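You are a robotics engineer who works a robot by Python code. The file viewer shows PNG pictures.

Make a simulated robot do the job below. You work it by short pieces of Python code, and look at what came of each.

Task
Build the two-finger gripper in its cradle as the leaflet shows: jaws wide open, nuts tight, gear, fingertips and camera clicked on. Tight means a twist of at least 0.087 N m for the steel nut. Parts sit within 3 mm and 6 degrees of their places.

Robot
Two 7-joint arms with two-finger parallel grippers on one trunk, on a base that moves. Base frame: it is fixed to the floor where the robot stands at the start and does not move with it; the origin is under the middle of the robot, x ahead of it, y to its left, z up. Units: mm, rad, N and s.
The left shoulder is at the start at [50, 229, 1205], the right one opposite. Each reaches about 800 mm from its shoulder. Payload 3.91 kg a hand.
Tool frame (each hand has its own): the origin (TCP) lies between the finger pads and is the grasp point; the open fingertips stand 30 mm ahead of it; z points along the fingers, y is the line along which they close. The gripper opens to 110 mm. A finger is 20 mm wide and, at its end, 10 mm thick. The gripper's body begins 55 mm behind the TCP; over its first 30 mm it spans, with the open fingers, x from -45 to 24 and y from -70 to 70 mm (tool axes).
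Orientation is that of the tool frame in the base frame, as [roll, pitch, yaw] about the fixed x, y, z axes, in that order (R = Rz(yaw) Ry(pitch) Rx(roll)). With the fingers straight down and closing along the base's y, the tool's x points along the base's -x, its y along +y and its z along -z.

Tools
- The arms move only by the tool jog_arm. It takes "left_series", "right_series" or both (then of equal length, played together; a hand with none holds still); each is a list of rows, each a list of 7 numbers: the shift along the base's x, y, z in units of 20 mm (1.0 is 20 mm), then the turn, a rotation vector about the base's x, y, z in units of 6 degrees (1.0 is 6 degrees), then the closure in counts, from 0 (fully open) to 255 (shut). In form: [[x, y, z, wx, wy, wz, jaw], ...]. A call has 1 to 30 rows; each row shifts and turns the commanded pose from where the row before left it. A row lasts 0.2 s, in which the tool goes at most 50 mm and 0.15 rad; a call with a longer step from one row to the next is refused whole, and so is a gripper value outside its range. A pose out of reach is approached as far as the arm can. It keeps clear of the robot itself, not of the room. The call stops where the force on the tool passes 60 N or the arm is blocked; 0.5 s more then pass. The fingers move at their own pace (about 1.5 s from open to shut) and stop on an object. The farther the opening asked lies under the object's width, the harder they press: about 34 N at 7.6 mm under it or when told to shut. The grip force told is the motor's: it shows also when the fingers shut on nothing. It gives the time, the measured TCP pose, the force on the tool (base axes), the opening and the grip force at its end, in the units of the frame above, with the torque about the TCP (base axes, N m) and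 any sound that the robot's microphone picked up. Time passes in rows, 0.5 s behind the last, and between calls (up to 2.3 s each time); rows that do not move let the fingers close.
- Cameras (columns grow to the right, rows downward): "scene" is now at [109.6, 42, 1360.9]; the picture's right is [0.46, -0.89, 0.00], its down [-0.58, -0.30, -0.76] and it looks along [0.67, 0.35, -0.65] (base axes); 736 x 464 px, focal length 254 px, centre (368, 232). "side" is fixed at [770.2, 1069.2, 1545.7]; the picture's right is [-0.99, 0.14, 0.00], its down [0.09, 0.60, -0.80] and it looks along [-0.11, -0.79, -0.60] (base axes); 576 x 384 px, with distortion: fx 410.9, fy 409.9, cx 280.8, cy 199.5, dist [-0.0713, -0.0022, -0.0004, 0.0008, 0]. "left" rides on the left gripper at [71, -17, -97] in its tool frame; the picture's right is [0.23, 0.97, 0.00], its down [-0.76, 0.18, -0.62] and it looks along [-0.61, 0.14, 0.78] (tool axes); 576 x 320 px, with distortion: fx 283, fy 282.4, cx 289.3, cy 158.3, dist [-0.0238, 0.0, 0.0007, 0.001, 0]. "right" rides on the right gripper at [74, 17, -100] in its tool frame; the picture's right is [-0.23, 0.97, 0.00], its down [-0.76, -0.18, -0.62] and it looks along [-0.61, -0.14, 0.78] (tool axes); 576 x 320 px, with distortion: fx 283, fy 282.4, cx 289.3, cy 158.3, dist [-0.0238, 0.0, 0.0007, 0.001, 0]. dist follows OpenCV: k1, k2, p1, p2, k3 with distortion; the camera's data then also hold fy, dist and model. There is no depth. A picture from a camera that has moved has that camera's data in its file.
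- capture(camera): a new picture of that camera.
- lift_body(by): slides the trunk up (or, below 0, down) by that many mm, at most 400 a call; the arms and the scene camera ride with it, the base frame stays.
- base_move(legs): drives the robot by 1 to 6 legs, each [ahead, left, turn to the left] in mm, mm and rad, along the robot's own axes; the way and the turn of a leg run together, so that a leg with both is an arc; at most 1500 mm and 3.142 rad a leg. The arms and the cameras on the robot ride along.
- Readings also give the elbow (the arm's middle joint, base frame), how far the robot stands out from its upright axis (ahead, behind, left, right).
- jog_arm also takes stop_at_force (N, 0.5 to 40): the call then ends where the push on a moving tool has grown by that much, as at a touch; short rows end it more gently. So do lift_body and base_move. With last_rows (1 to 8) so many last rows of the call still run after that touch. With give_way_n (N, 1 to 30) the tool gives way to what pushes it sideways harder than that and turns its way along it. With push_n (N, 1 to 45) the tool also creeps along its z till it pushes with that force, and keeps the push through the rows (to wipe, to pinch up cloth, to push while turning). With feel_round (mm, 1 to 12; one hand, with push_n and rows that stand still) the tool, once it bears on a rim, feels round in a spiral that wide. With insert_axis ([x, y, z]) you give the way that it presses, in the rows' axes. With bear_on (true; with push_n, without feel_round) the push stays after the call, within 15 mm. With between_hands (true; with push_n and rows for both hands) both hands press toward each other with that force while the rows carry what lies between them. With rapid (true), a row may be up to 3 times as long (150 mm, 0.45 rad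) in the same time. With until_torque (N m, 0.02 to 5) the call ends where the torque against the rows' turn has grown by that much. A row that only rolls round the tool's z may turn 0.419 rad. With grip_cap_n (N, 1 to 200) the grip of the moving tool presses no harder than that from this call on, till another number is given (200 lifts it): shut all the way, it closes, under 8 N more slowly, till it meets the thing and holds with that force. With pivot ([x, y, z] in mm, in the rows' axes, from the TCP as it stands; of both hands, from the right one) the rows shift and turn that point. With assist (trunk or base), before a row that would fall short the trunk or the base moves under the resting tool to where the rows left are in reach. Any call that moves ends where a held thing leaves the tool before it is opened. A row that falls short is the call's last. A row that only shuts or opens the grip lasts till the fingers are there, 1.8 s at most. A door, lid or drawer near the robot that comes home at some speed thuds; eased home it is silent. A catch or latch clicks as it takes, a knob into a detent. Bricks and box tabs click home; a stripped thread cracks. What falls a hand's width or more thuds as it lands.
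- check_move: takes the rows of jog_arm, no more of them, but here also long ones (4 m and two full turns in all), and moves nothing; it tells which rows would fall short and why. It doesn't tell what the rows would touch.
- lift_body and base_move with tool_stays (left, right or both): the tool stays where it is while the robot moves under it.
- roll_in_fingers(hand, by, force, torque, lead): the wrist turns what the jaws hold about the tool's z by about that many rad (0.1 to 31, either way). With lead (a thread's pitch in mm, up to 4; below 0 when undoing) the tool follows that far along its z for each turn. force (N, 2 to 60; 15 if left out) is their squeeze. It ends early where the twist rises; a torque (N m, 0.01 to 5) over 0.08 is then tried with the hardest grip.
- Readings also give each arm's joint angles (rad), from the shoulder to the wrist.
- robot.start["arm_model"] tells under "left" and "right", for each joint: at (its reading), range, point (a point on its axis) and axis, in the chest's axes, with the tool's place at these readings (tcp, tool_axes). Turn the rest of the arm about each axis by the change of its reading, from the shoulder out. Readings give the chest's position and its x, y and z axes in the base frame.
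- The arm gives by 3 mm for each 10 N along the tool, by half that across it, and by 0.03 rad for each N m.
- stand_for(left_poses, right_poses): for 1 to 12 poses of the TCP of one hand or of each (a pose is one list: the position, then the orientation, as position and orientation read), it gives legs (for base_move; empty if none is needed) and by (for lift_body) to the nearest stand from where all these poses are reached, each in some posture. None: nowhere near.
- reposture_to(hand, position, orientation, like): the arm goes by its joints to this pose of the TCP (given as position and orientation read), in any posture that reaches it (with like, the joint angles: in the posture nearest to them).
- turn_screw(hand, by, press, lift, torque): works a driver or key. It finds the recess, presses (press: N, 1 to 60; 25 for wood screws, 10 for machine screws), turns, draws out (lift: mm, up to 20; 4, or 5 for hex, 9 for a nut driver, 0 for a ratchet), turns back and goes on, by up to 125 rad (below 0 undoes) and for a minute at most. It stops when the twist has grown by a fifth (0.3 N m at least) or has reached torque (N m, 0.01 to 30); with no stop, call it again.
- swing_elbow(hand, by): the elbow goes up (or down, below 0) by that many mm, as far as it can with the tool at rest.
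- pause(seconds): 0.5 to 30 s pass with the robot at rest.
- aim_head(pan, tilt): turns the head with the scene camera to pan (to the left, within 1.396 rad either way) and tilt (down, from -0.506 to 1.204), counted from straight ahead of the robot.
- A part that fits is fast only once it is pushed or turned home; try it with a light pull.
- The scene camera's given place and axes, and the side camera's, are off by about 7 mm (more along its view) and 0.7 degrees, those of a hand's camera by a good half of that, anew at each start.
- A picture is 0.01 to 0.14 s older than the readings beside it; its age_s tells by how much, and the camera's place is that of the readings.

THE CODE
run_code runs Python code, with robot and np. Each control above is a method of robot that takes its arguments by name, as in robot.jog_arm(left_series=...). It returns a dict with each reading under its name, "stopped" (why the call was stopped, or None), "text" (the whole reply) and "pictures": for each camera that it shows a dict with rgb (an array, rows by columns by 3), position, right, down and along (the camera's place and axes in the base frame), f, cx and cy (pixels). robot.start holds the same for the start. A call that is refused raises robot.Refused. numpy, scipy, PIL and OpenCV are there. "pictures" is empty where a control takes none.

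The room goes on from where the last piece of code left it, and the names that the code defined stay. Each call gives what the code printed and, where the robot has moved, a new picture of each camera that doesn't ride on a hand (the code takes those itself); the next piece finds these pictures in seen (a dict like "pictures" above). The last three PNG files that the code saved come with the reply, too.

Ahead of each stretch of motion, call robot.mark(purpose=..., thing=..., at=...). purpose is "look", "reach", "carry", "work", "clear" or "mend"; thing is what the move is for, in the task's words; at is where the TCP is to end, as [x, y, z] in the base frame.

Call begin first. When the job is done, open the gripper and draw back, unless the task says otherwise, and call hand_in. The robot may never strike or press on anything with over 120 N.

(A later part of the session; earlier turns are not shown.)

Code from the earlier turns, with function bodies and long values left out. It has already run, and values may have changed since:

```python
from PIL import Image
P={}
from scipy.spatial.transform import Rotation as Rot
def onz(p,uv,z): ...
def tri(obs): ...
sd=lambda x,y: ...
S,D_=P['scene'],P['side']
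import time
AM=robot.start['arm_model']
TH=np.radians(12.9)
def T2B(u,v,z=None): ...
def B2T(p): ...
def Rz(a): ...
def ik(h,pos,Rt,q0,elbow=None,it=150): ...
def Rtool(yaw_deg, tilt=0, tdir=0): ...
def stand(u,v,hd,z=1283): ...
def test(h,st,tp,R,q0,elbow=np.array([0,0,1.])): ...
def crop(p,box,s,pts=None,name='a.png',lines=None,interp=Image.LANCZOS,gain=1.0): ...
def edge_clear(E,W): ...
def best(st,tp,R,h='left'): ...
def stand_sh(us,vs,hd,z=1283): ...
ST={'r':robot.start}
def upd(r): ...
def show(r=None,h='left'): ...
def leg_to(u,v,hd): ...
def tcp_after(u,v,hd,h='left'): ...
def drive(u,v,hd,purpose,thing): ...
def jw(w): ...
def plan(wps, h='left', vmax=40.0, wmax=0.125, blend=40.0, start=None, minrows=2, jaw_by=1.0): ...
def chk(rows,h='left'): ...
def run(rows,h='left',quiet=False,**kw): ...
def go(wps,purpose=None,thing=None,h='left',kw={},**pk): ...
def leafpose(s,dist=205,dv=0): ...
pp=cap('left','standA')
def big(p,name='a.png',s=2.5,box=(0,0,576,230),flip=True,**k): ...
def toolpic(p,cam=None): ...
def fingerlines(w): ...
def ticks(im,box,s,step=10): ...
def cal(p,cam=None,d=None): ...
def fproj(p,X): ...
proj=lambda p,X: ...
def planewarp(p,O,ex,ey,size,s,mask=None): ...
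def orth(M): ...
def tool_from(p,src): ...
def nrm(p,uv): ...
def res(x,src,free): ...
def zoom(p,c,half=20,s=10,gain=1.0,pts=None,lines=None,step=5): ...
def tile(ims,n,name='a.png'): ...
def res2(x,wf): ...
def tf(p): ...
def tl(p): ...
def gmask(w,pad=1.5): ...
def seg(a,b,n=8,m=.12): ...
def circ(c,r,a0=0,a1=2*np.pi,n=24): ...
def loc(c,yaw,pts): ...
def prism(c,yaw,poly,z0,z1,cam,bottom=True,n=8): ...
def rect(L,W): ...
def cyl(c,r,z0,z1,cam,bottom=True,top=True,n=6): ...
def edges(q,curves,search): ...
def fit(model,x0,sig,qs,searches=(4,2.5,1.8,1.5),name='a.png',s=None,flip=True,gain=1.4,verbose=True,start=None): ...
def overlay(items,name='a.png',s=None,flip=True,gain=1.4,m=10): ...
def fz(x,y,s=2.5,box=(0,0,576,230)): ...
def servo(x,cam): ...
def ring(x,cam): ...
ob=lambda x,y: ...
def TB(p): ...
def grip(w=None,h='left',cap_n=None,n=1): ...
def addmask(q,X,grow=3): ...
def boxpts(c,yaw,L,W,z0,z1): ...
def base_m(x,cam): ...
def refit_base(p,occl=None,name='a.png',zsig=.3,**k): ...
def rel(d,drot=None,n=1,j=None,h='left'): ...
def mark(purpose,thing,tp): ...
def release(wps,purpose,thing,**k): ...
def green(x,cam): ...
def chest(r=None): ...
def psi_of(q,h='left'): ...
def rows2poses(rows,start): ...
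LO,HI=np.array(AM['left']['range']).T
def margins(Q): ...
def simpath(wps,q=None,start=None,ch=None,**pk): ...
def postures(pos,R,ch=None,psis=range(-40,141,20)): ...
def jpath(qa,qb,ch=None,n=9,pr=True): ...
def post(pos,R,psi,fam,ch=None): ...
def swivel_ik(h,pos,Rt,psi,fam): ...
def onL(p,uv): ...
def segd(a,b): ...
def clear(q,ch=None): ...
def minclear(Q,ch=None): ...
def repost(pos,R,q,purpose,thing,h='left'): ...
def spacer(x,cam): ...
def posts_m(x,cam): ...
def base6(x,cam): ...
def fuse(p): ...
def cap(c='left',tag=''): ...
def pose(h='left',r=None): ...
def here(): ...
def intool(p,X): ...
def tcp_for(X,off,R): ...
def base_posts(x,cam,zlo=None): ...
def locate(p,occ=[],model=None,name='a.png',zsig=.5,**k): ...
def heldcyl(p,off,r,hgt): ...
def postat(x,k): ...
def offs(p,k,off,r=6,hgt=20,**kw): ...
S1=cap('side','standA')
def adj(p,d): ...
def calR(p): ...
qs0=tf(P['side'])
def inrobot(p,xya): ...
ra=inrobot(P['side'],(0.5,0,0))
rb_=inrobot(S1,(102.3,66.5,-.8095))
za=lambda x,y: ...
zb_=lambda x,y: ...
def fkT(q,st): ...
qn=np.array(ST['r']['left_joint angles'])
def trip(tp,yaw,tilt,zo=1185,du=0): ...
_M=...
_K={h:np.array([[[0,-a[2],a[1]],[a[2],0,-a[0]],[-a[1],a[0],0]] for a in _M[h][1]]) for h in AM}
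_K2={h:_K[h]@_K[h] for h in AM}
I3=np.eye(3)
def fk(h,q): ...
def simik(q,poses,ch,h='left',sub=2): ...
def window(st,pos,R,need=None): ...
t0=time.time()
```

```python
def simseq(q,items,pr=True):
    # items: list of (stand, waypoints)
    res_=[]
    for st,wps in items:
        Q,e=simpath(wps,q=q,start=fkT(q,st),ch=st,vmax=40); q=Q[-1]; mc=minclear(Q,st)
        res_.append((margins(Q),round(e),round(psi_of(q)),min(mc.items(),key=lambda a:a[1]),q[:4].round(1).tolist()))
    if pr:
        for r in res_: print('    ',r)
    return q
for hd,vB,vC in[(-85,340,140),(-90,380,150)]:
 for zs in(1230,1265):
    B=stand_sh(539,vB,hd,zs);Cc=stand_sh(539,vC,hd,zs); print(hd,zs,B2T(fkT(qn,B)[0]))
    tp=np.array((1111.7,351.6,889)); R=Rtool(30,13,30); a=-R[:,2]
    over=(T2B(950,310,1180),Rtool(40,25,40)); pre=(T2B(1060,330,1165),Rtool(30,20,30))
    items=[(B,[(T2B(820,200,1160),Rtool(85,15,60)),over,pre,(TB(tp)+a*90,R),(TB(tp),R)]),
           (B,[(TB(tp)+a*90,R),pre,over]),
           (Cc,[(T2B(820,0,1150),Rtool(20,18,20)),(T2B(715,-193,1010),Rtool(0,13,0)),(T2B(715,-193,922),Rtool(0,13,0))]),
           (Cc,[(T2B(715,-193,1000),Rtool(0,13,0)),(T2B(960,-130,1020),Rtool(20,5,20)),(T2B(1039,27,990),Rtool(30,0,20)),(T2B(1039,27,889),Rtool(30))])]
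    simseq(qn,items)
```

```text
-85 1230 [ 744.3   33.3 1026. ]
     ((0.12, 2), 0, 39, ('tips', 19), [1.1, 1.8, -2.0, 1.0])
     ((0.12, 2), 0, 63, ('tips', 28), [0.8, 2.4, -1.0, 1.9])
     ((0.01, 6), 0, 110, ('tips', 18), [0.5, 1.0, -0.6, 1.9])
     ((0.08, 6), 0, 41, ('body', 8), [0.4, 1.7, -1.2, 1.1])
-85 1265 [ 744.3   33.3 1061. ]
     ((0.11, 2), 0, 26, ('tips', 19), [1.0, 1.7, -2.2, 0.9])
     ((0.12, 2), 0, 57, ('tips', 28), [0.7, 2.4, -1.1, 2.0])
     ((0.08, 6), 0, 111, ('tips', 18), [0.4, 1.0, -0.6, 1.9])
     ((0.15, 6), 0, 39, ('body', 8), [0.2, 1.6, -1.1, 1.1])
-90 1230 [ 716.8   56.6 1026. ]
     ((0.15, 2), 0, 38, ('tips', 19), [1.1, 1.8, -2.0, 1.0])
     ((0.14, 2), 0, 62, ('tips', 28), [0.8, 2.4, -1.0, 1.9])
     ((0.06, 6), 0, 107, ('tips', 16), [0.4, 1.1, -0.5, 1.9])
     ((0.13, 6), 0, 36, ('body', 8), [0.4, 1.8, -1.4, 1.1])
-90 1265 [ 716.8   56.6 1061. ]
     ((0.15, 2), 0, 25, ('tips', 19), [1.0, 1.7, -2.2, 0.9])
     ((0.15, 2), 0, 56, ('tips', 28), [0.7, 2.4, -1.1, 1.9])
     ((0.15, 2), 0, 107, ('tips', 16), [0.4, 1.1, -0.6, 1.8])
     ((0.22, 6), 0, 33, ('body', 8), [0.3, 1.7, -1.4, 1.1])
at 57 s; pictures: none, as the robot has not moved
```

```python
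def seqinfo(q,st,wps):
    Q,e=simpath(wps,q=q,start=fkT(q,st),ch=st,vmax=40); mc=minclear(Q,st)
    return Q[-1],f"m{margins(Q)} e{round(e)} psi{round(psi_of(Q[-1]))} fore{mc['fore']} up{mc['upper']} oth{min(mc['wrist'],mc['body'],mc['cam'],mc['tips'])} dq{np.abs(np.diff(Q,axis=0)).max():.2f} {Q[-1][:3].round(1).tolist()}"
def outpath(tp,yaw,tilt):
    tp=np.array(tp,float); R=Rtool(yaw,tilt,yaw); a=-R[:,2]; v=tp[1]
    return [(T2B(830,v*.5-40,1165),Rtool(yaw,18,yaw)),(T2B(950,v-50,1185),Rtool(yaw,25,yaw)),(T2B(min(tp[0],1060),v-20,1165),Rtool(yaw,max(tilt,10),yaw)),(TB(tp)+a*90,R),(TB(tp),R)]
for hd,vs in[(-80,260),(-85,260),(-85,320),(-90,300)]:
  st=stand_sh(539,vs,hd,1265); print(hd,vs)
  for nm,tp,tilt in[('sp4',(1111.7,351.6,889),13),('nut4',(1041,351,887),0),('nut1',(1041,224,887),0)]:
    wp=outpath(tp,30,tilt); s=swivel_ik('left',st[1].T@(wp[-1][0]-st[0]),st[1].T@wp[-1][1],np.radians(25),0)
    cr=[(T2B(715,-193,1010),Rtool(10,tilt,10)),(T2B(715,-193,922),Rtool(10,tilt,10))]
    q1_,i1=seqinfo(s[0],st,wp[-2::-1]+cr); q2_,i2=seqinfo(q1_,st,cr[:1]+wp)
    print('  ',nm,s[0][:3].round(1).tolist(),'| back',i1,'| out',i2)
```

```text
-80 260
   sp4 [1.3, 1.7, -2.4] | back m(0.0, 1) e46 psi37 fore43 up137 oth23 dq0.39 [-1.1, 2.6, 0.4] | out m(0.0, 2) e0 psi29 fore35 up125 oth24 dq0.25 [1.4, 1.7, -2.5]
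   nut4 [1.1, 1.9, -2.2] | back m(0.0, 1) e35 psi33 fore34 up164 oth20 dq0.40 [-1.1, 2.6, 0.3] | out m(0.0, 2) e0 psi44 fore17 up146 oth21 dq0.23 [1.5, 1.9, -2.3]
   nut1 [-0.5, 1.8, -0.8] | back m(0.0, 1) e35 psi33 fore45 up171 oth20 dq0.48 [-1.1, 2.6, 0.3] | out m(0.0, 2) e0 psi35 fore31 up144 oth22 dq0.20 [0.5, 1.7, -1.5]
-85 260
   sp4 [1.4, 1.8, -2.5] | back m(0.01, 2) e0 psi112 fore45 up83 oth23 dq0.36 [0.9, 0.8, -0.9] | out m(0.01, 2) e0 psi56 fore16 up83 oth23 dq0.22 [1.8, 2.0, -2.5]
   nut4 [1.2, 1.9, -2.3] | back m(0.01, 2) e0 psi113 fore35 up82 oth20 dq0.42 [0.8, 0.8, -0.9] | out m(0.01, 2) e0 psi64 fore0 up82 oth22 dq0.23 [1.7, 2.1, -2.3]
   nut1 [0.4, 1.7, -1.6] | back m(0.0, 1) e24 psi27 fore42 up163 oth20 dq0.28 [-1.1, 2.6, 0.2] | out m(0.0, 2) e0 psi29 fore33 up149 oth22 dq0.20 [0.7, 1.7, -1.8]
-85 320
   sp4 [1.5, 1.8, -2.5] | back m(0.01, 6) e0 psi113 fore40 up90 oth23 dq0.25 [1.0, 0.6, -1.0] | out m(0.01, 6) e0 psi41 fore32 up90 oth23 dq0.22 [1.6, 1.8, -2.5]
   nut4 [1.0, 1.8, -2.2] | back m(0.0, 1) e60 psi30 fore38 up163 oth20 dq0.22 [-1.1, 2.6, 0.3] | out m(0.0, 1) e7 psi35 fore28 up149 oth21 dq0.21 [1.2, 1.9, -2.2]
   nut1 [-0.7, 1.8, -0.6] | back m(0.0, 1) e60 psi30 fore44 up166 oth20 dq0.42 [-1.1, 2.6, 0.3] | out m(0.0, 1) e7 psi38 fore31 up133 oth22 dq0.18 [0.4, 1.7, -1.4]
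-90 300
   sp4 [1.3, 1.8, -2.5] | back m(0.01, 6) e0 psi117 fore47 up87 oth23 dq0.32 [0.9, 0.7, -0.9] | out m(0.01, 2) e0 psi51 fore23 up86 oth23 dq0.22 [1.7, 2.0, -2.5]
   nut4 [1.2, 1.9, -2.3] | back m(0.01, 2) e0 psi122 fore38 up83 oth20 dq0.36 [0.9, 0.7, -0.7] | out m(0.01, 2) e0 psi60 fore8 up82 oth22 dq0.28 [1.7, 2.1, -2.3]
   nut1 [0.5, 1.7, -1.7] | back m(0.0, 1) e38 psi23 fore42 up158 oth20 dq0.19 [-1.1, 2.6, 0.2] | out m(0.0, 2) e0 psi28 fore34 up146 oth22 dq0.19 [0.6, 1.7, -1.7]
at 57 s; pictures: none, as the robot has not moved
```

```python
p=pose()[0]; robot.mark(purpose='reach',thing='spacer',at=[float(p[0]),float(p[1]),float(p[2]+60)])
upd(robot.lift_body(by=60)); show()
r=drive(304,330,-90,'reach','spacer')
S2=cap('side','standB'); print(r['stands out'])
crop(S2,(330,100,530,384),4,gain=1.5)
```

```text
t=58.8 stop=None T=[ 655.9  -70.7 1059.5] F=[0.3, 0.5, 0.1] M=[0.03, 0.01, -0.03] w=25.3 g=0.1 q=[-0.407, 2.215, -0.049, 1.976, -1.134, 0.915, 1.41] elbT=[ 597.   165.2 1424. ] chest=[102.8, 66.5, 1265.6]
base T [277.9 316.7] -87.73 stopped in leg 1: the robot was blocked (the scanner: something stands in the base's way); the commanded pose is now the measured one
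t=65.7 stop=stopped in leg 1: the robot was blocked (the scanner: something stands in the base's way); the commanded pose is now the measured one T=[ 700.9  -39.9 1059.2] F=[-0.3, -1.0, -0.3] M=[0.02, 0.0, 0.0] w=25.3 g=0.1 q=[-0.405, 2.215, -0.049, 1.976, -1.133, 0.916, 1.41] elbT=[ 761.2  192.2 1429. ] chest=[203.0, 371.9, 1263.6]
  >> stops so far: 1
  >> stopped in leg 1: the robot was blocked (the scanner: something stands in the base's way); the commanded pose is now the measured one
[502.0, 295.0, 548.0, 379.0]
at 66 s; pictures: scene, side, a.png
```

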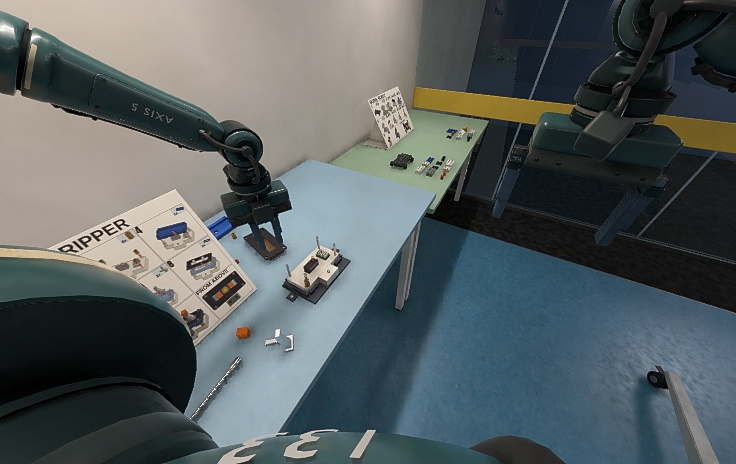

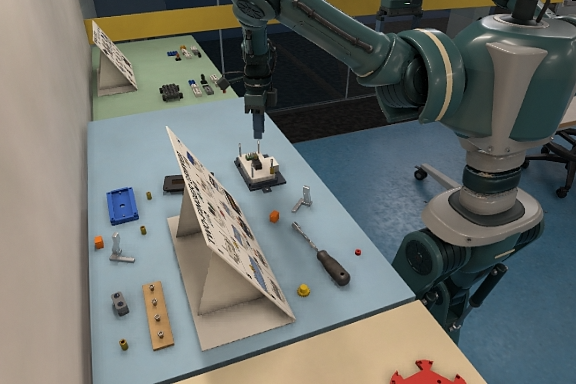

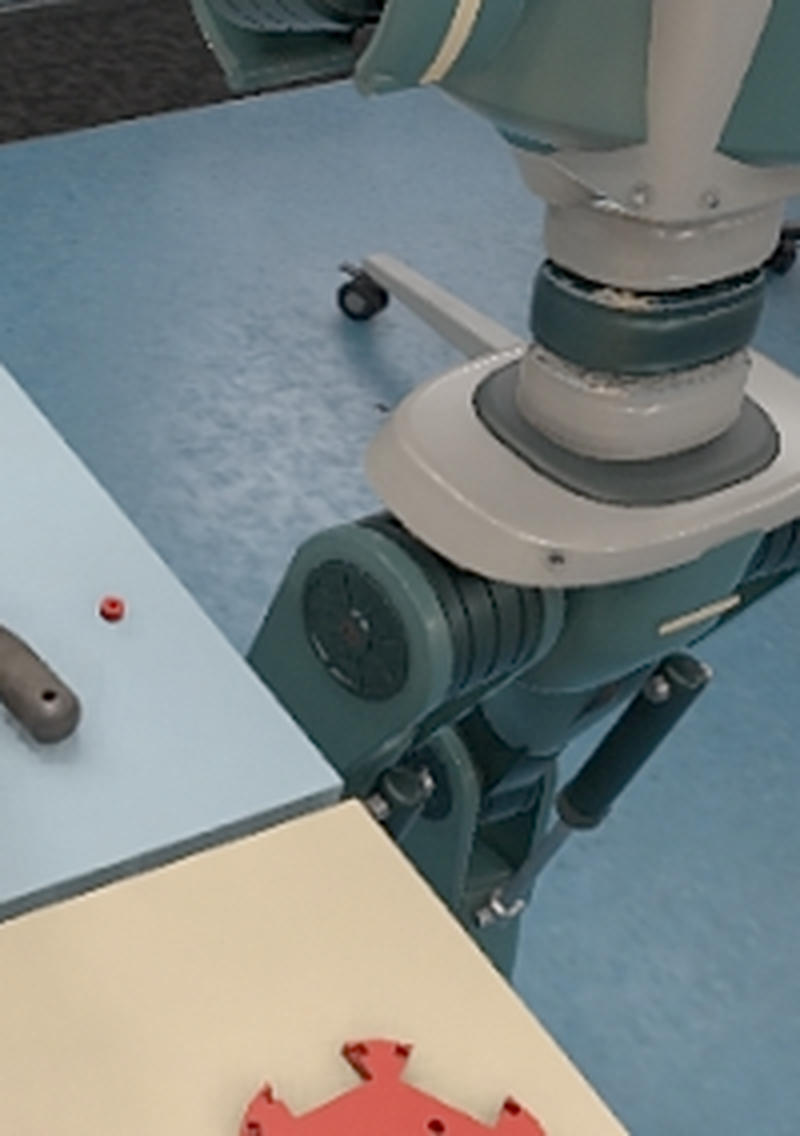

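```python
q0_=tf(P['left'])
for uv in[(660,84),(678,82),(694,84),(713,82)]: print('floor',onz(q0_,(uv[0]/2-.5,uv[1]/2-.5),0))
S['cam']='scene'; qs=tf(S)
for uv in[(298,360),(305,360),(313,364),(321,362)]: print('floor scene',onz(qs,uv,0))
print('right legs',onz(tf(pp),fz(893,342),0),onz(tf(pp),fz(922,315),0))
Image.fromarray(zoom(P['left'],(370,85),(60,55),7,1.4,step=10)).save('a.png')
for tilt in(15,20,25,30):
    print(tilt,window(chest(),T2B(1112,352,889),Rtool(25,tilt,25),15),window(chest(),T2B(1112,352,889),Rtool(25,tilt,25),25))
for pos in[(1041,351,887),(1060,300,890),(1080,250,890),(1090,150,890),(1100,50,890)]:
    r=robot.stand_for(left_poses=[[float(k) for k in TB(pos)]+[float(k) for k in Rot.from_matrix(Rtool(90)).as_euler('xyz')]])
    if r['legs'] is not None:
        x,y,a=ST['r']['robot x, y, heading']; p=np.array([x,y,0.])
        for l in r['legs']: p=p+Rz(a)@[l[0],l[1],0]; a+=l[2]
        print(pos,B2T(p),np.degrees(a-TH),r['by'])
    else: print(pos,None)
```

```text
floor [583.1 392.8   0. ]
floor [578.6 432.5   0. ]
floor [582.7 468.8   0. ]
floor [578.  510.6   0. ]
floor scene [566.2 508.5   0. ]
floor scene [575.4 473.5   0. ]
floor scene [567.6 425.3   0. ]
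floor scene [587.1 389.6   0. ]
right legs [ 583.6 -656.9   -0. ] [ 575.1 -747.8    0. ]
box (310, 30, 430, 140) s 7
15 [(-10, 0), (-20, 0)] [None, None]
20 [(-5, -5), (-10, -5)] [None, None]
25 [None, None] [None, None]
30 [None, None] [None, None]
(1041, 351, 887) [277.9 316.7   0. ] -87.72828804408552 -200.0
(1060, 300, 890) [277.9 316.7   0. ] -87.72828804408552 -200.0
(1080, 250, 890) [361.8  94.9   0. ] -87.72828804408552 -300.0
(1090, 150, 890) [361.8  94.9   0. ] -87.72828804408552 -300.0
(1100, 50, 890) [361.8  94.9   0. ] -87.72828804408552 -300.0
at 66 s; pictures: scene, side, a.png
```

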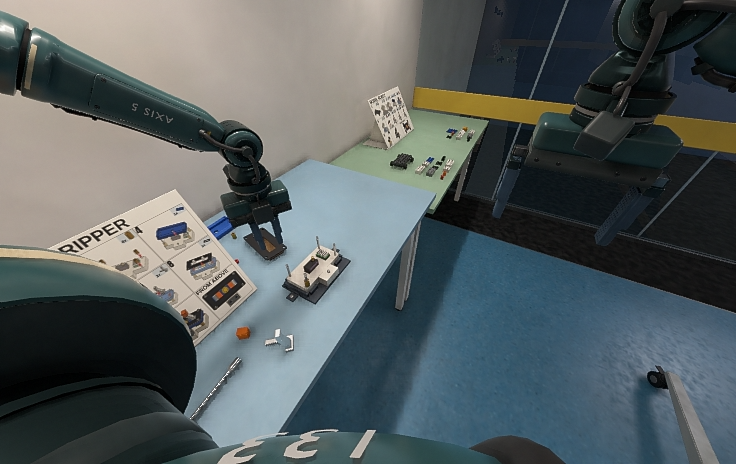

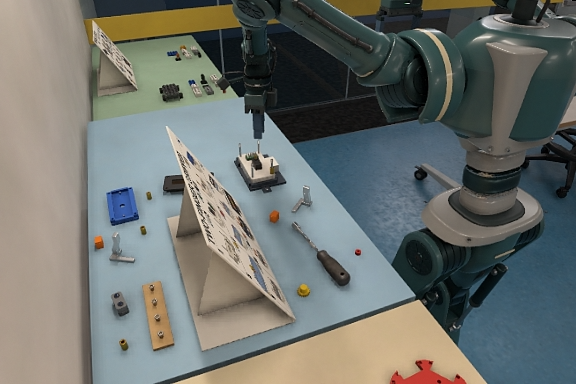

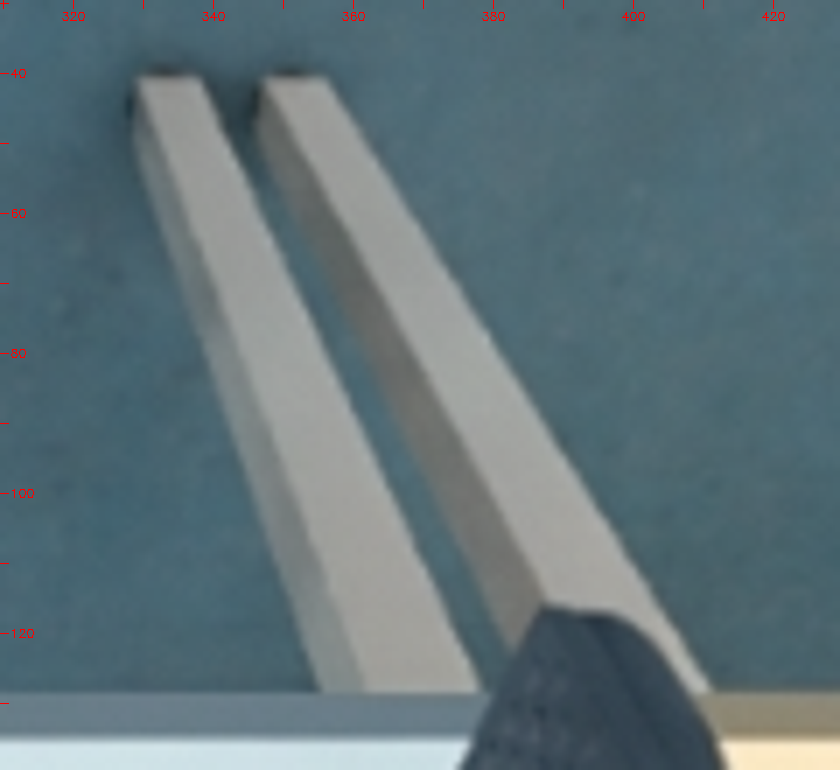

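```python
qn=np.array(ST['r']['left_joint angles']); Cc=stand(310,200,-90,1265)
def trip2(tp,yaw,tilt,y0=None):
    tp=np.array(tp,float); R=Rtool(yaw,tilt,yaw); a=-R[:,2]; v=tp[1]
    return [(T2B(860,v-110,1175),Rtool(y0 or yaw,18,yaw)),(T2B(960,v-60,1183),Rtool(yaw,25,yaw)),(T2B(min(tp[0],1060),v-25,1160),Rtool(yaw,max(tilt,10),yaw)),(TB(tp)+a*90,R),(TB(tp),R)]
for hd in(-60,-66,-72,-78):
 for zs in(1235,1265):
  B=stand(309,222,hd,zs); Cc=stand(310,200,-90,zs); print(hd,zs,B2T(fkT(qn,B)[0]))
  for nm,tp,tilt in[('sp4',(1111.7,351.6,889),15),('nut4',(1041,351,887),0)]:
    wp=trip2(tp,30,tilt); q1_,i1=seqinfo(qn,B,wp); q2_,i2=seqinfo(q1_,B,wp[-2:0:-1])
    q3_,i3=seqinfo(q2_,Cc,[(T2B(820,-60,1150),Rtool(20,18,20)),(T2B(715,-193,1010),Rtool(10,tilt,10)),(T2B(715,-193,922),Rtool(10,tilt,10))])
    print('  ',nm,i1,'|',i2,'|',i3)
```

```text
-60 1235 [ 847.9  102.1 1030.6]
   sp4 m(0.32, 4) e0 psi66 fore-1 up101 oth-4 dq0.20 [0.4, 1.5, -0.9] | m(0.35, 2) e0 psi65 fore9 up109 oth37 dq0.19 [0.6, 2.2, -0.6] | m(0.12, 1) e0 psi48 fore206 up193 oth39 dq0.30 [-1.0, 2.2, 0.4]
   nut4 m(0.32, 4) e0 psi53 fore8 up135 oth-4 dq0.22 [0.5, 1.6, -1.2] | m(0.37, 2) e0 psi67 fore16 up142 oth21 dq0.20 [0.6, 2.2, -0.6] | m(0.17, 1) e0 psi54 fore150 up138 oth40 dq0.47 [-1.0, 2.0, 0.4]
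-60 1265 [ 847.9  102.1 1060.6]
   sp4 m(0.29, 4) e0 psi68 fore2 up104 oth18 dq0.20 [0.4, 1.4, -0.9] | m(0.33, 2) e0 psi59 fore13 up113 oth37 dq0.19 [0.5, 2.2, -0.7] | m(0.01, 1) e0 psi45 fore218 up215 oth39 dq0.32 [-1.1, 2.2, 0.4]
   nut4 m(0.29, 4) e0 psi52 fore12 up138 oth18 dq0.22 [0.5, 1.6, -1.2] | m(0.35, 2) e0 psi61 fore20 up146 oth21 dq0.20 [0.5, 2.2, -0.7] | m(0.05, 1) e0 psi51 fore172 up161 oth40 dq0.52 [-1.1, 2.1, 0.4]
-66 1235 [ 832.5   46.5 1030.6]
   sp4 m(0.18, 2) e0 psi47 fore19 up116 oth4 dq0.20 [0.6, 1.6, -1.4] | m(0.23, 2) e0 psi65 fore27 up125 oth37 dq0.19 [0.7, 2.3, -0.9] | m(0.11, 1) e0 psi49 fore194 up179 oth25 dq0.35 [-1.0, 2.2, 0.4]
   nut4 m(0.18, 2) e0 psi44 fore15 up142 oth4 dq0.22 [0.8, 1.7, -1.7] | m(0.23, 2) e0 psi65 fore22 up150 oth21 dq0.20 [0.7, 2.3, -0.9] | m(0.18, 1) e0 psi53 fore156 up143 oth25 dq0.42 [-1.0, 2.0, 0.4]
-66 1265 [ 832.5   46.5 1060.6]
   sp4 m(0.17, 2) e0 psi44 fore25 up121 oth25 dq0.20 [0.6, 1.5, -1.4] | m(0.22, 2) e0 psi59 fore33 up131 oth37 dq0.19 [0.7, 2.4, -0.9] | m(0.0, 1) e0 psi46 fore197 up184 oth25 dq0.39 [-1.1, 2.2, 0.4]
   nut4 m(0.17, 2) e0 psi39 fore22 up149 oth22 dq0.22 [0.8, 1.7, -1.7] | m(0.22, 2) e0 psi59 fore29 up157 oth21 dq0.21 [0.7, 2.3, -0.9] | m(0.23, 2) e0 psi109 fore66 up65 oth25 dq0.38 [0.3, 1.1, -0.4]
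-72 1235 [ 811.2   -7.3 1030.6]
   sp4 m(0.03, 2) e0 psi39 fore25 up123 oth20 dq0.20 [1.0, 1.7, -1.9] | m(0.1, 2) e0 psi65 fore32 up132 oth37 dq0.20 [0.9, 2.5, -1.0] | m(0.11, 1) e0 psi49 fore183 up169 oth20 dq0.34 [-1.0, 2.2, 0.4]
   nut4 m(0.04, 2) e0 psi44 fore14 up144 oth20 dq0.23 [1.2, 1.9, -2.0] | m(0.09, 2) e0 psi64 fore21 up151 oth21 dq0.21 [0.8, 2.5, -1.0] | m(0.1, 2) e0 psi54 fore156 up143 oth20 dq0.45 [-1.0, 2.0, 0.4]
-72 1265 [ 811.2   -7.3 1060.6]
   sp4 m(0.03, 2) e0 psi30 fore33 up130 oth25 dq0.20 [0.9, 1.6, -2.0] | m(0.1, 2) e0 psi60 fore39 up140 oth37 dq0.20 [0.8, 2.5, -1.1] | m(0.02, 1) e0 psi44 fore210 up197 oth20 dq0.43 [-1.1, 2.3, 0.4]
   nut4 m(0.03, 2) e0 psi36 fore23 up152 oth22 dq0.23 [1.1, 1.8, -2.1] | m(0.09, 2) e0 psi58 fore29 up160 oth21 dq0.21 [0.8, 2.5, -1.1] | m(0.06, 1) e0 psi49 fore176 up164 oth20 dq0.49 [-1.1, 2.1, 0.4]
-78 1235 [ 784.5  -58.5 1030.6]
   sp4 m(0.0, 2) e0 psi57 fore7 up113 oth25 dq0.21 [1.6, 2.0, -2.3] | m(0.04, 2) e0 psi79 fore14 up121 oth37 dq0.20 [1.1, 2.5, -1.1] | m(0.06, 2) e0 psi100 fore65 up62 oth17 dq0.14 [0.6, 1.1, -0.8]
   nut4 m(0.0, 2) e0 psi66 fore-8 up135 oth21 dq0.23 [1.7, 2.1, -2.2] | m(0.04, 2) e0 psi78 fore1 up140 oth21 dq0.21 [1.1, 2.5, -1.1] | m(0.06, 2) e0 psi94 fore64 up62 oth17 dq0.13 [0.6, 1.3, -0.8]
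-78 1265 [ 784.5  -58.5 1060.6]
   sp4 m(0.0, 2) e0 psi52 fore15 up119 oth25 dq0.21 [1.8, 1.9, -2.5] | m(0.04, 2) e0 psi75 fore23 up128 oth37 dq0.23 [1.1, 2.5, -1.2] | m(0.06, 2) e0 psi96 fore81 up79 oth17 dq0.13 [0.7, 1.2, -1.0]
   nut4 m(0.0, 2) e0 psi62 fore0 up139 oth21 dq0.23 [1.7, 2.1, -2.3] | m(0.04, 2) e0 psi75 fore8 up145 oth21 dq0.21 [1.1, 2.5, -1.2] | m(0.06, 2) e0 psi90 fore80 up79 oth17 dq0.13 [0.7, 1.3, -1.0]
at 66 s; pictures: none, as the robot has not moved
```

```python
print([clear(qn,stand(278+31*s,317-95*s,-87.7+15.7*s,1265)) for s in(1,)])
r=drive(308,222,-72,'reach','spacer')
S2=cap('side','standB')
crop(S2,(330,100,530,384),4,gain=1.5)
```

```text
[{'fore': 154.988721515183, 'upper': 286.886951279812, 'wrist': 91.73201836186843, 'body': 66.29018345581557, 'cam': 38.74029885115809, 'tips': 45.998297819153166}]
base T [311.2 225.3] -71.97 None
t=67.5 stop=None T=[ 812.4   -6.3 1060. ] F=[0.7, 0.1, 0.2] M=[-0.02, -0.01, -0.03] w=25.3 g=0.0 q=[-0.405, 2.215, -0.049, 1.976, -1.133, 0.916, 1.41] elbT=[ 808.1  231.1 1427.3] chest=[252.2, 287.5, 1264.8]
  >> stops so far: 1
at 68 s; pictures: scene, side, a.png
```

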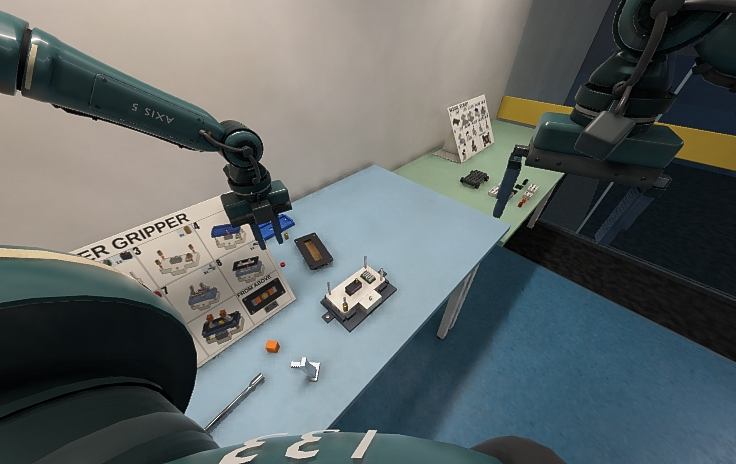

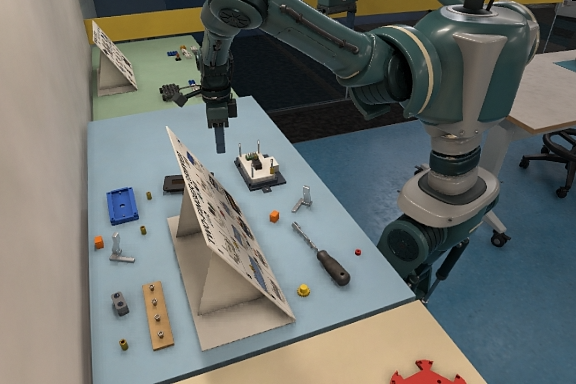

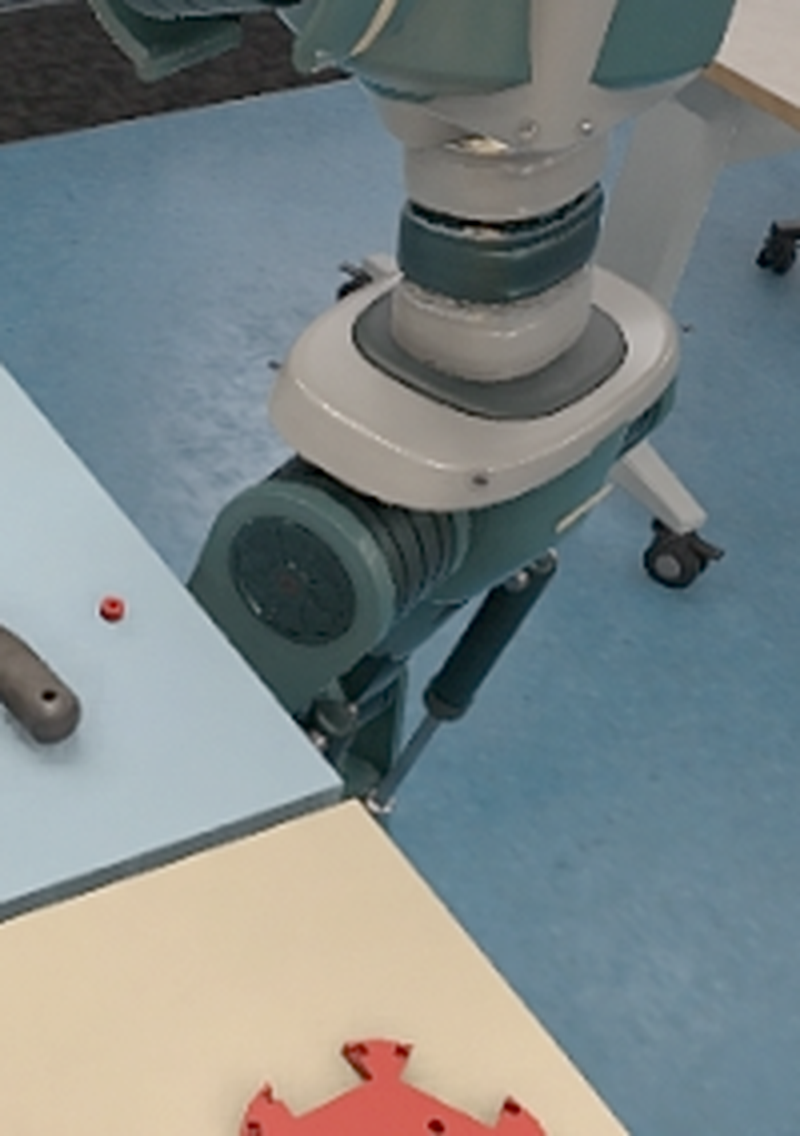

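```python
qn=np.array(ST['r']['left_joint angles']); B=chest()
tp=np.array((1111.7,351.6,889)); R4=Rtool(30,15,30); a=-R4[:,2]
w1=[(T2B(830,20,1175),Rtool(150)),(T2B(940,130,1185),Rtool(115,5,0)),(T2B(1030,230,1165),Rtool(85,5,0))]
w2=[(T2B(1075,310,1090),Rtool(45,12,30)),(TB(tp)+a*80,R4)]
w3=[(TB(tp),R4)]
q=qn
for w in(w1,w2,w3):
    q,i=seqinfo(q,B,w); print(i,q.round(2).tolist(),{k:round(v) for k,v in clear(q,B).items()})
print(chk(plan(w1)))
```

```text
m(0.36, 2) e0 psi67 fore163 up266 oth23 dq0.20 [0.7, 2.1, -1.0] [0.7, 2.12, -0.97, 1.47, -1.2, 1.38, -0.93] {'fore': 223, 'upper': 266, 'wrist': 138, 'body': 102, 'cam': 156, 'tips': 66}
m(0.45, 2) e0 psi45 fore73 up187 oth54 dq0.14 [0.9, 1.9, -1.7] [0.86, 1.88, -1.67, 1.2, -1.29, 0.82, -2.05] {'fore': 73, 'upper': 187, 'wrist': 88, 'body': 108, 'cam': 76, 'tips': 212}
m(0.59, 3) e0 psi30 fore34 up130 oth82 dq0.11 [0.9, 1.6, -2.0] [0.89, 1.64, -1.97, 0.91, -0.95, 0.65, -2.27] {'fore': 34, 'upper': 130, 'wrist': 108, 'body': 162, 'cam': 130, 'tips': 266}
every row is in reach
at 68 s; pictures: scene, side
```

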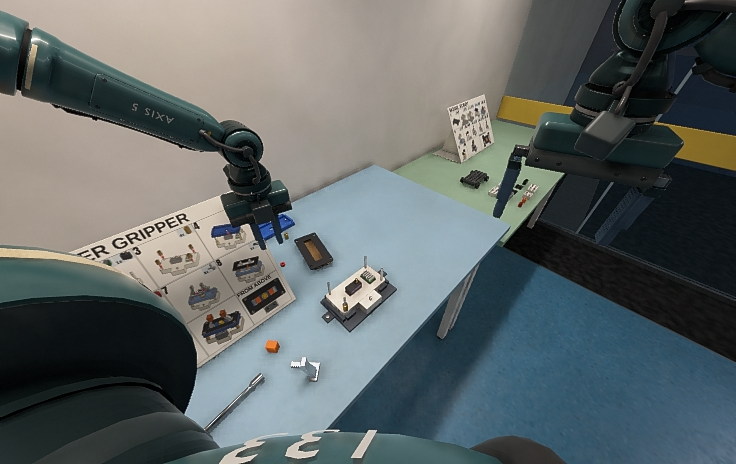

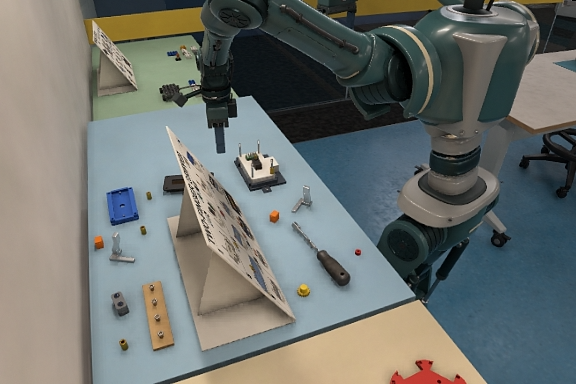

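```python
CMD={'p':None}
_run=run
def run(rows,h='left',quiet=False,**kw):
    if h=='left' and CMD['p'] is None: CMD['p']=pose()
    r=_run(rows,h,quiet,**kw)
    if h=='left':
        if r['stopped'] or 'out of reach' in r['text'] or any(k in kw for k in('give_way_n','push_n')): CMD['p']=None
        else:
            CMD['p']=rows2poses(rows,CMD['p'])[-1]
            if not quiet: print('   read-cmd',np.round(B2T(pose()[0]-CMD['p'][0]),2).tolist())
    return r
_drive=drive
def drive(*a):
    CMD['p']=None; return _drive(*a)
go(w1,'reach','spacer',blend=40)
B1=cap('left','behind1'); big(B1); print({k:round(v) for k,v in clear(ST['r']['left_joint angles']).items()})
```

```text
t=71.0 stop=None T=[1030.9  230.1 1165.6] F=[0.7, 0.9, 0.7] M=[-0.04, 0.03, 0.0] w=25.3 g=0.1 q=[0.695, 2.119, -0.963, 1.47, -1.197, 1.374, -0.937] elbT=[ 776.3  411.  1384.3] chest=[252.7, 287.0, 1264.8]
  >> left joints allow a turn about the tool's z of: [2.094, -4.712]
  >> stops so far: 1
   read-cmd [0.88, 0.06, 0.6]
   err [0.88, 0.06, 0.6] [-0.02, -0.1, -0.37]
{'fore': 223, 'upper': 267, 'wrist': 139, 'body': 102, 'cam': 157, 'tips': 67}
at 71 s; pictures: scene, side, a.png
```

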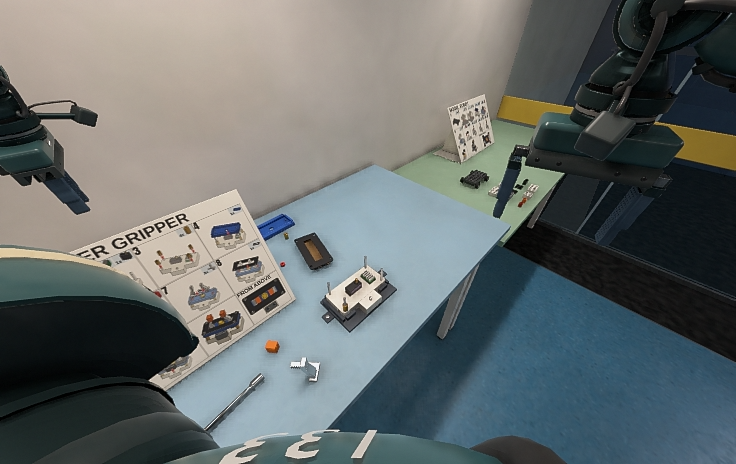

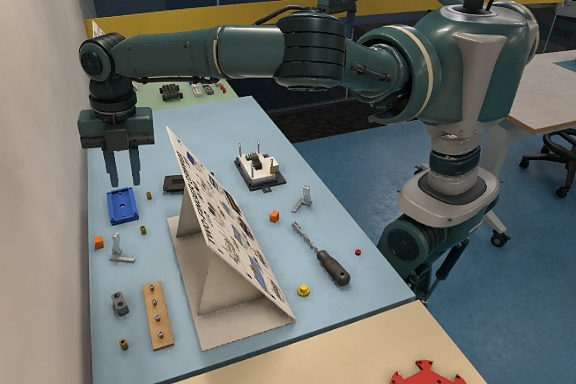

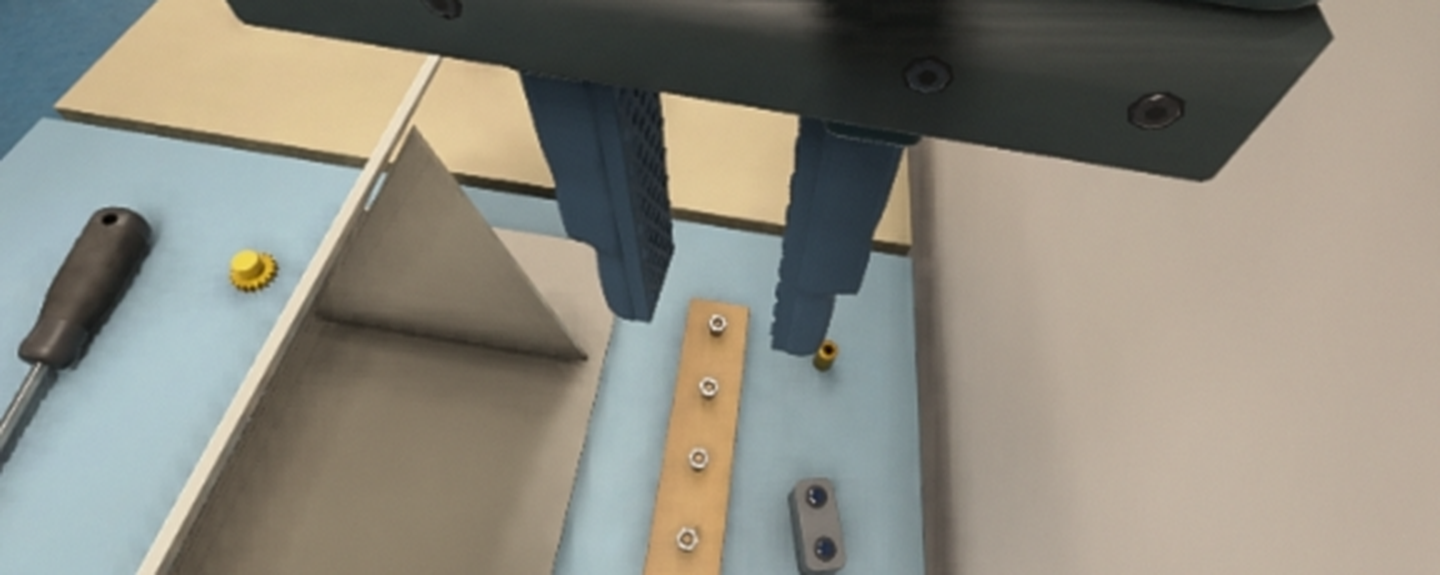

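```python
def maxu(pos,R,w=30):
    X=np.array([[x,y,z] for x,y in[(-24,72),(-24,-72),(-45,30),(-45,-30),(24,72),(24,-72)] for z in(-55,-90)]+[[x,y,z] for x in(-10,10) for y,z in((w/2+10,30),(-w/2-10,30),(w/2+20,-50),(-w/2-20,-50))]+[[100,-17,-110]])
    return B2T(pos+X@R.T)[:,0].max().round(1)
qb1=tf(B1); print(tri([(qb1,fz(826,356)),(qs0,sd(174,938))]),onz(qb1,fz(828,349),870))
print('backedge',onz(qb1,fz(912,260),850),onz(qb1,fz(924,570),850))
print([maxu(*w[:2]) for w in w2+w3])
go(w2,'reach','spacer',blend=40,vmax=32)
B2=cap('left','behind2'); big(B2); print({k:round(v) for k,v in clear(ST['r']['left_joint angles']).items()})
x4=fit(spacer,[1111.7,351.6,6,3.25,850,870],[3,3,.1,.1,.3,.3],[tf(B2),qb1],name='b.png')
```

```text
(array([1111.2,  352. ,  860.4]), [0.4, 0.4]) [1110.   352.3  870. ]
backedge [1172.5  442.4  850. ] [1172.7  239.3  850. ]
[np.float64(1132.2), np.float64(1137.5), np.float64(1155.4)]
t=73.9 stop=None T=[1093.2  340.4  968.2] F=[-0.3, -1.0, 0.1] M=[0.0, 0.02, 0.0] w=25.3 g=0.0 q=[0.813, 1.89, -1.642, 1.215, -1.276, 0.801, -2.047] elbT=[ 811.1  393.3 1316.8] chest=[252.6, 287.1, 1264.8]
  >> left joints allow a turn about the tool's z of: [0.873, -6.283]
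  >> stops so far: 1
   read-cmd [0.02, -0.51, 2.35]
   err [-0.58, -0.81, 1.93] [-0.14, -0.22, 0.09]
{'fore': 74, 'upper': 191, 'wrist': 87, 'body': 107, 'cam': 75, 'tips': 211}
fit [1110.07, 351.73, 6.14, 3.2, 850.14, 869.86] 
  sd [0.22, 0.2, 0.12, 0.13, 0.44, 0.41] med px 0.17
at 74 s; pictures: scene, side, a.png, b.png
```

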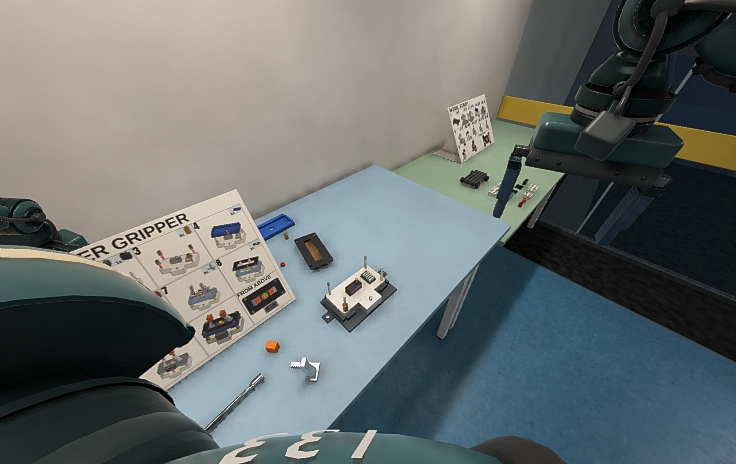

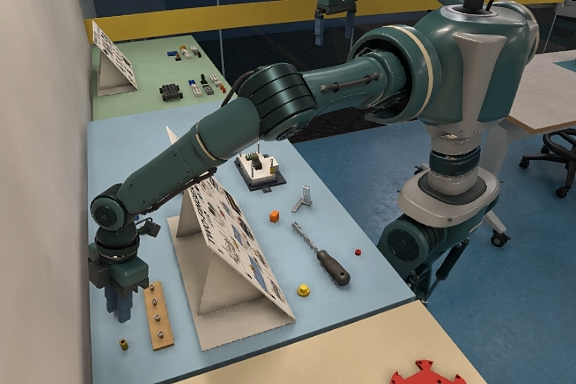

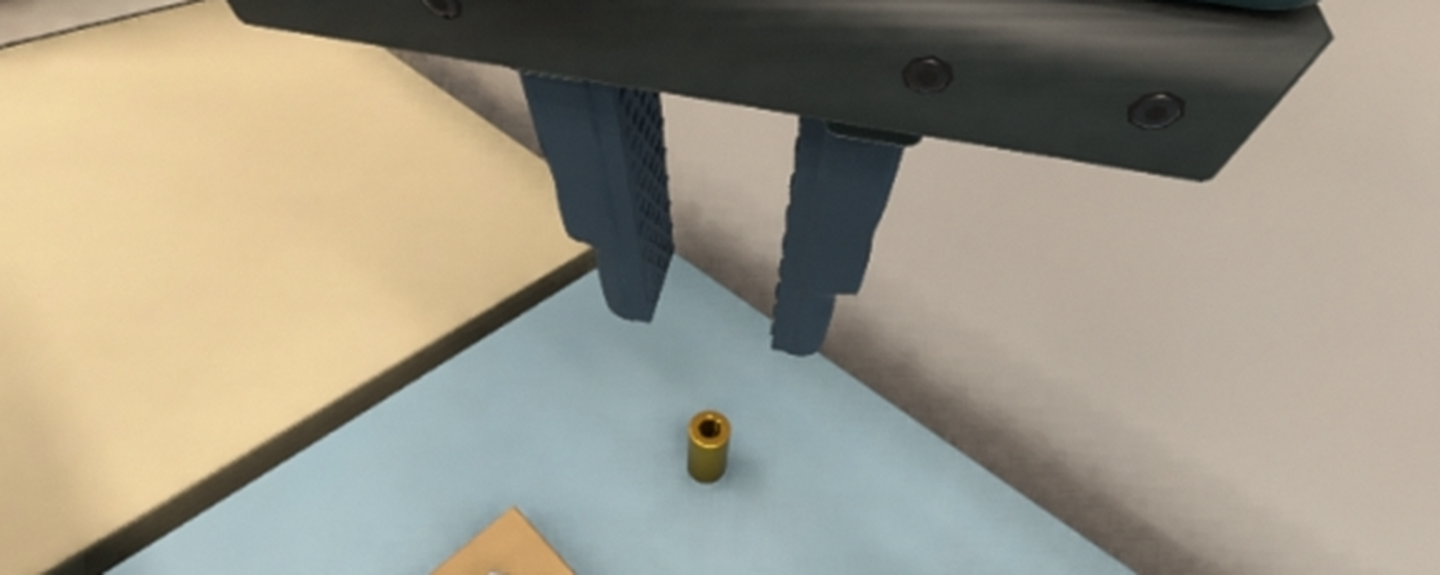

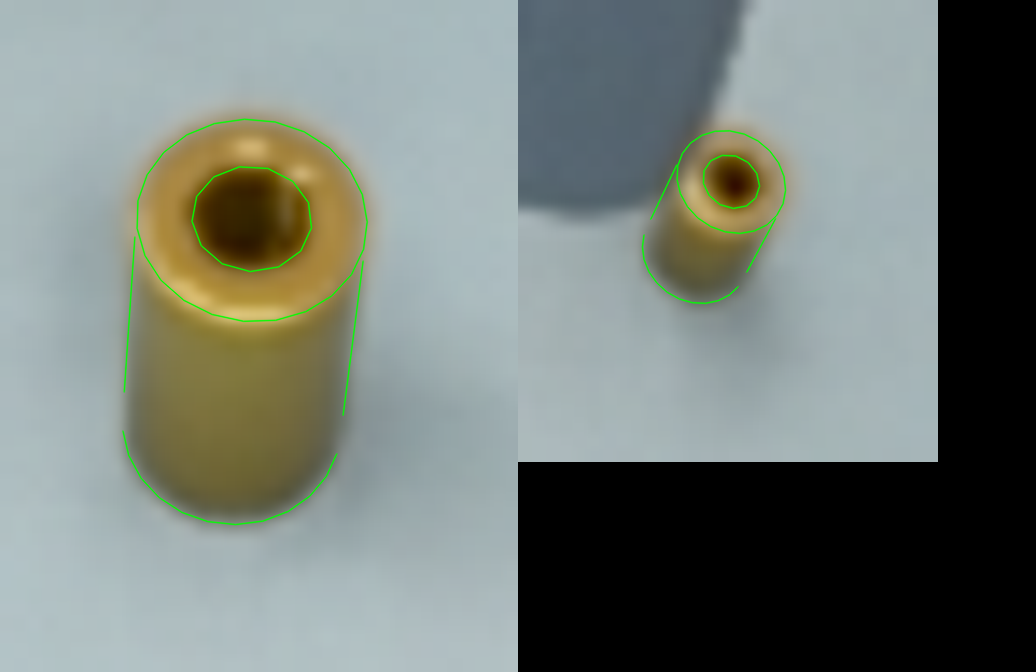

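```python
gpos=T2B(x4[0],x4[1],864.5)-R4[:,2]*25
print(seqinfo(ST['r']['left_joint angles'],chest(),[(gpos,R4)])[1])
go([(gpos,R4)],'reach','spacer',vmax=18)
G5=cap('left','sp4_pre'); print({k:round(v) for k,v in clear(ST['r']['left_joint angles']).items()})
x=fit(spacer,[x4[0],x4[1],6,3.25,850,870],[2,2,.1,.1,.05,.05],[tf(G5)],searches=(3,2,1.5,1.5),name='b.png'); print(intool(G5,(x[0],x[1],864.5)))
```

```text
m(0.66, 3) e0 psi30 fore32 up136 oth80 dq0.09 [0.8, 1.7, -1.9]
t=75.7 stop=None T=[1103.5  349.8  887.2] F=[-0.2, 0.6, 0.3] M=[0.03, -0.01, 0.02] w=25.3 g=0.1 q=[0.805, 1.665, -1.892, 0.969, -0.993, 0.63, -2.211] elbT=[ 833.2  353.4 1269. ] chest=[252.7, 287.0, 1264.8]
  >> left joints allow a turn about the tool's z of: [0.698, -5.236]
  >> stops so far: 1
   read-cmd [-1.14, 0.92, 0.7]
   err [-0.93, 1.27, -1.45] [0.11, 0.17, 0.27]
{'fore': 32, 'upper': 135, 'wrist': 101, 'body': 156, 'cam': 124, 'tips': 260}
fit [1109.68, 351.59, 6.1, 3.24, 850.0, 869.99] 
  sd [0.12, 0.12, 0.09, 0.09, 0.05, 0.05] med px 0.12
[-0.4 -2.  24. ]
at 76 s; pictures: scene, side, b.png
```

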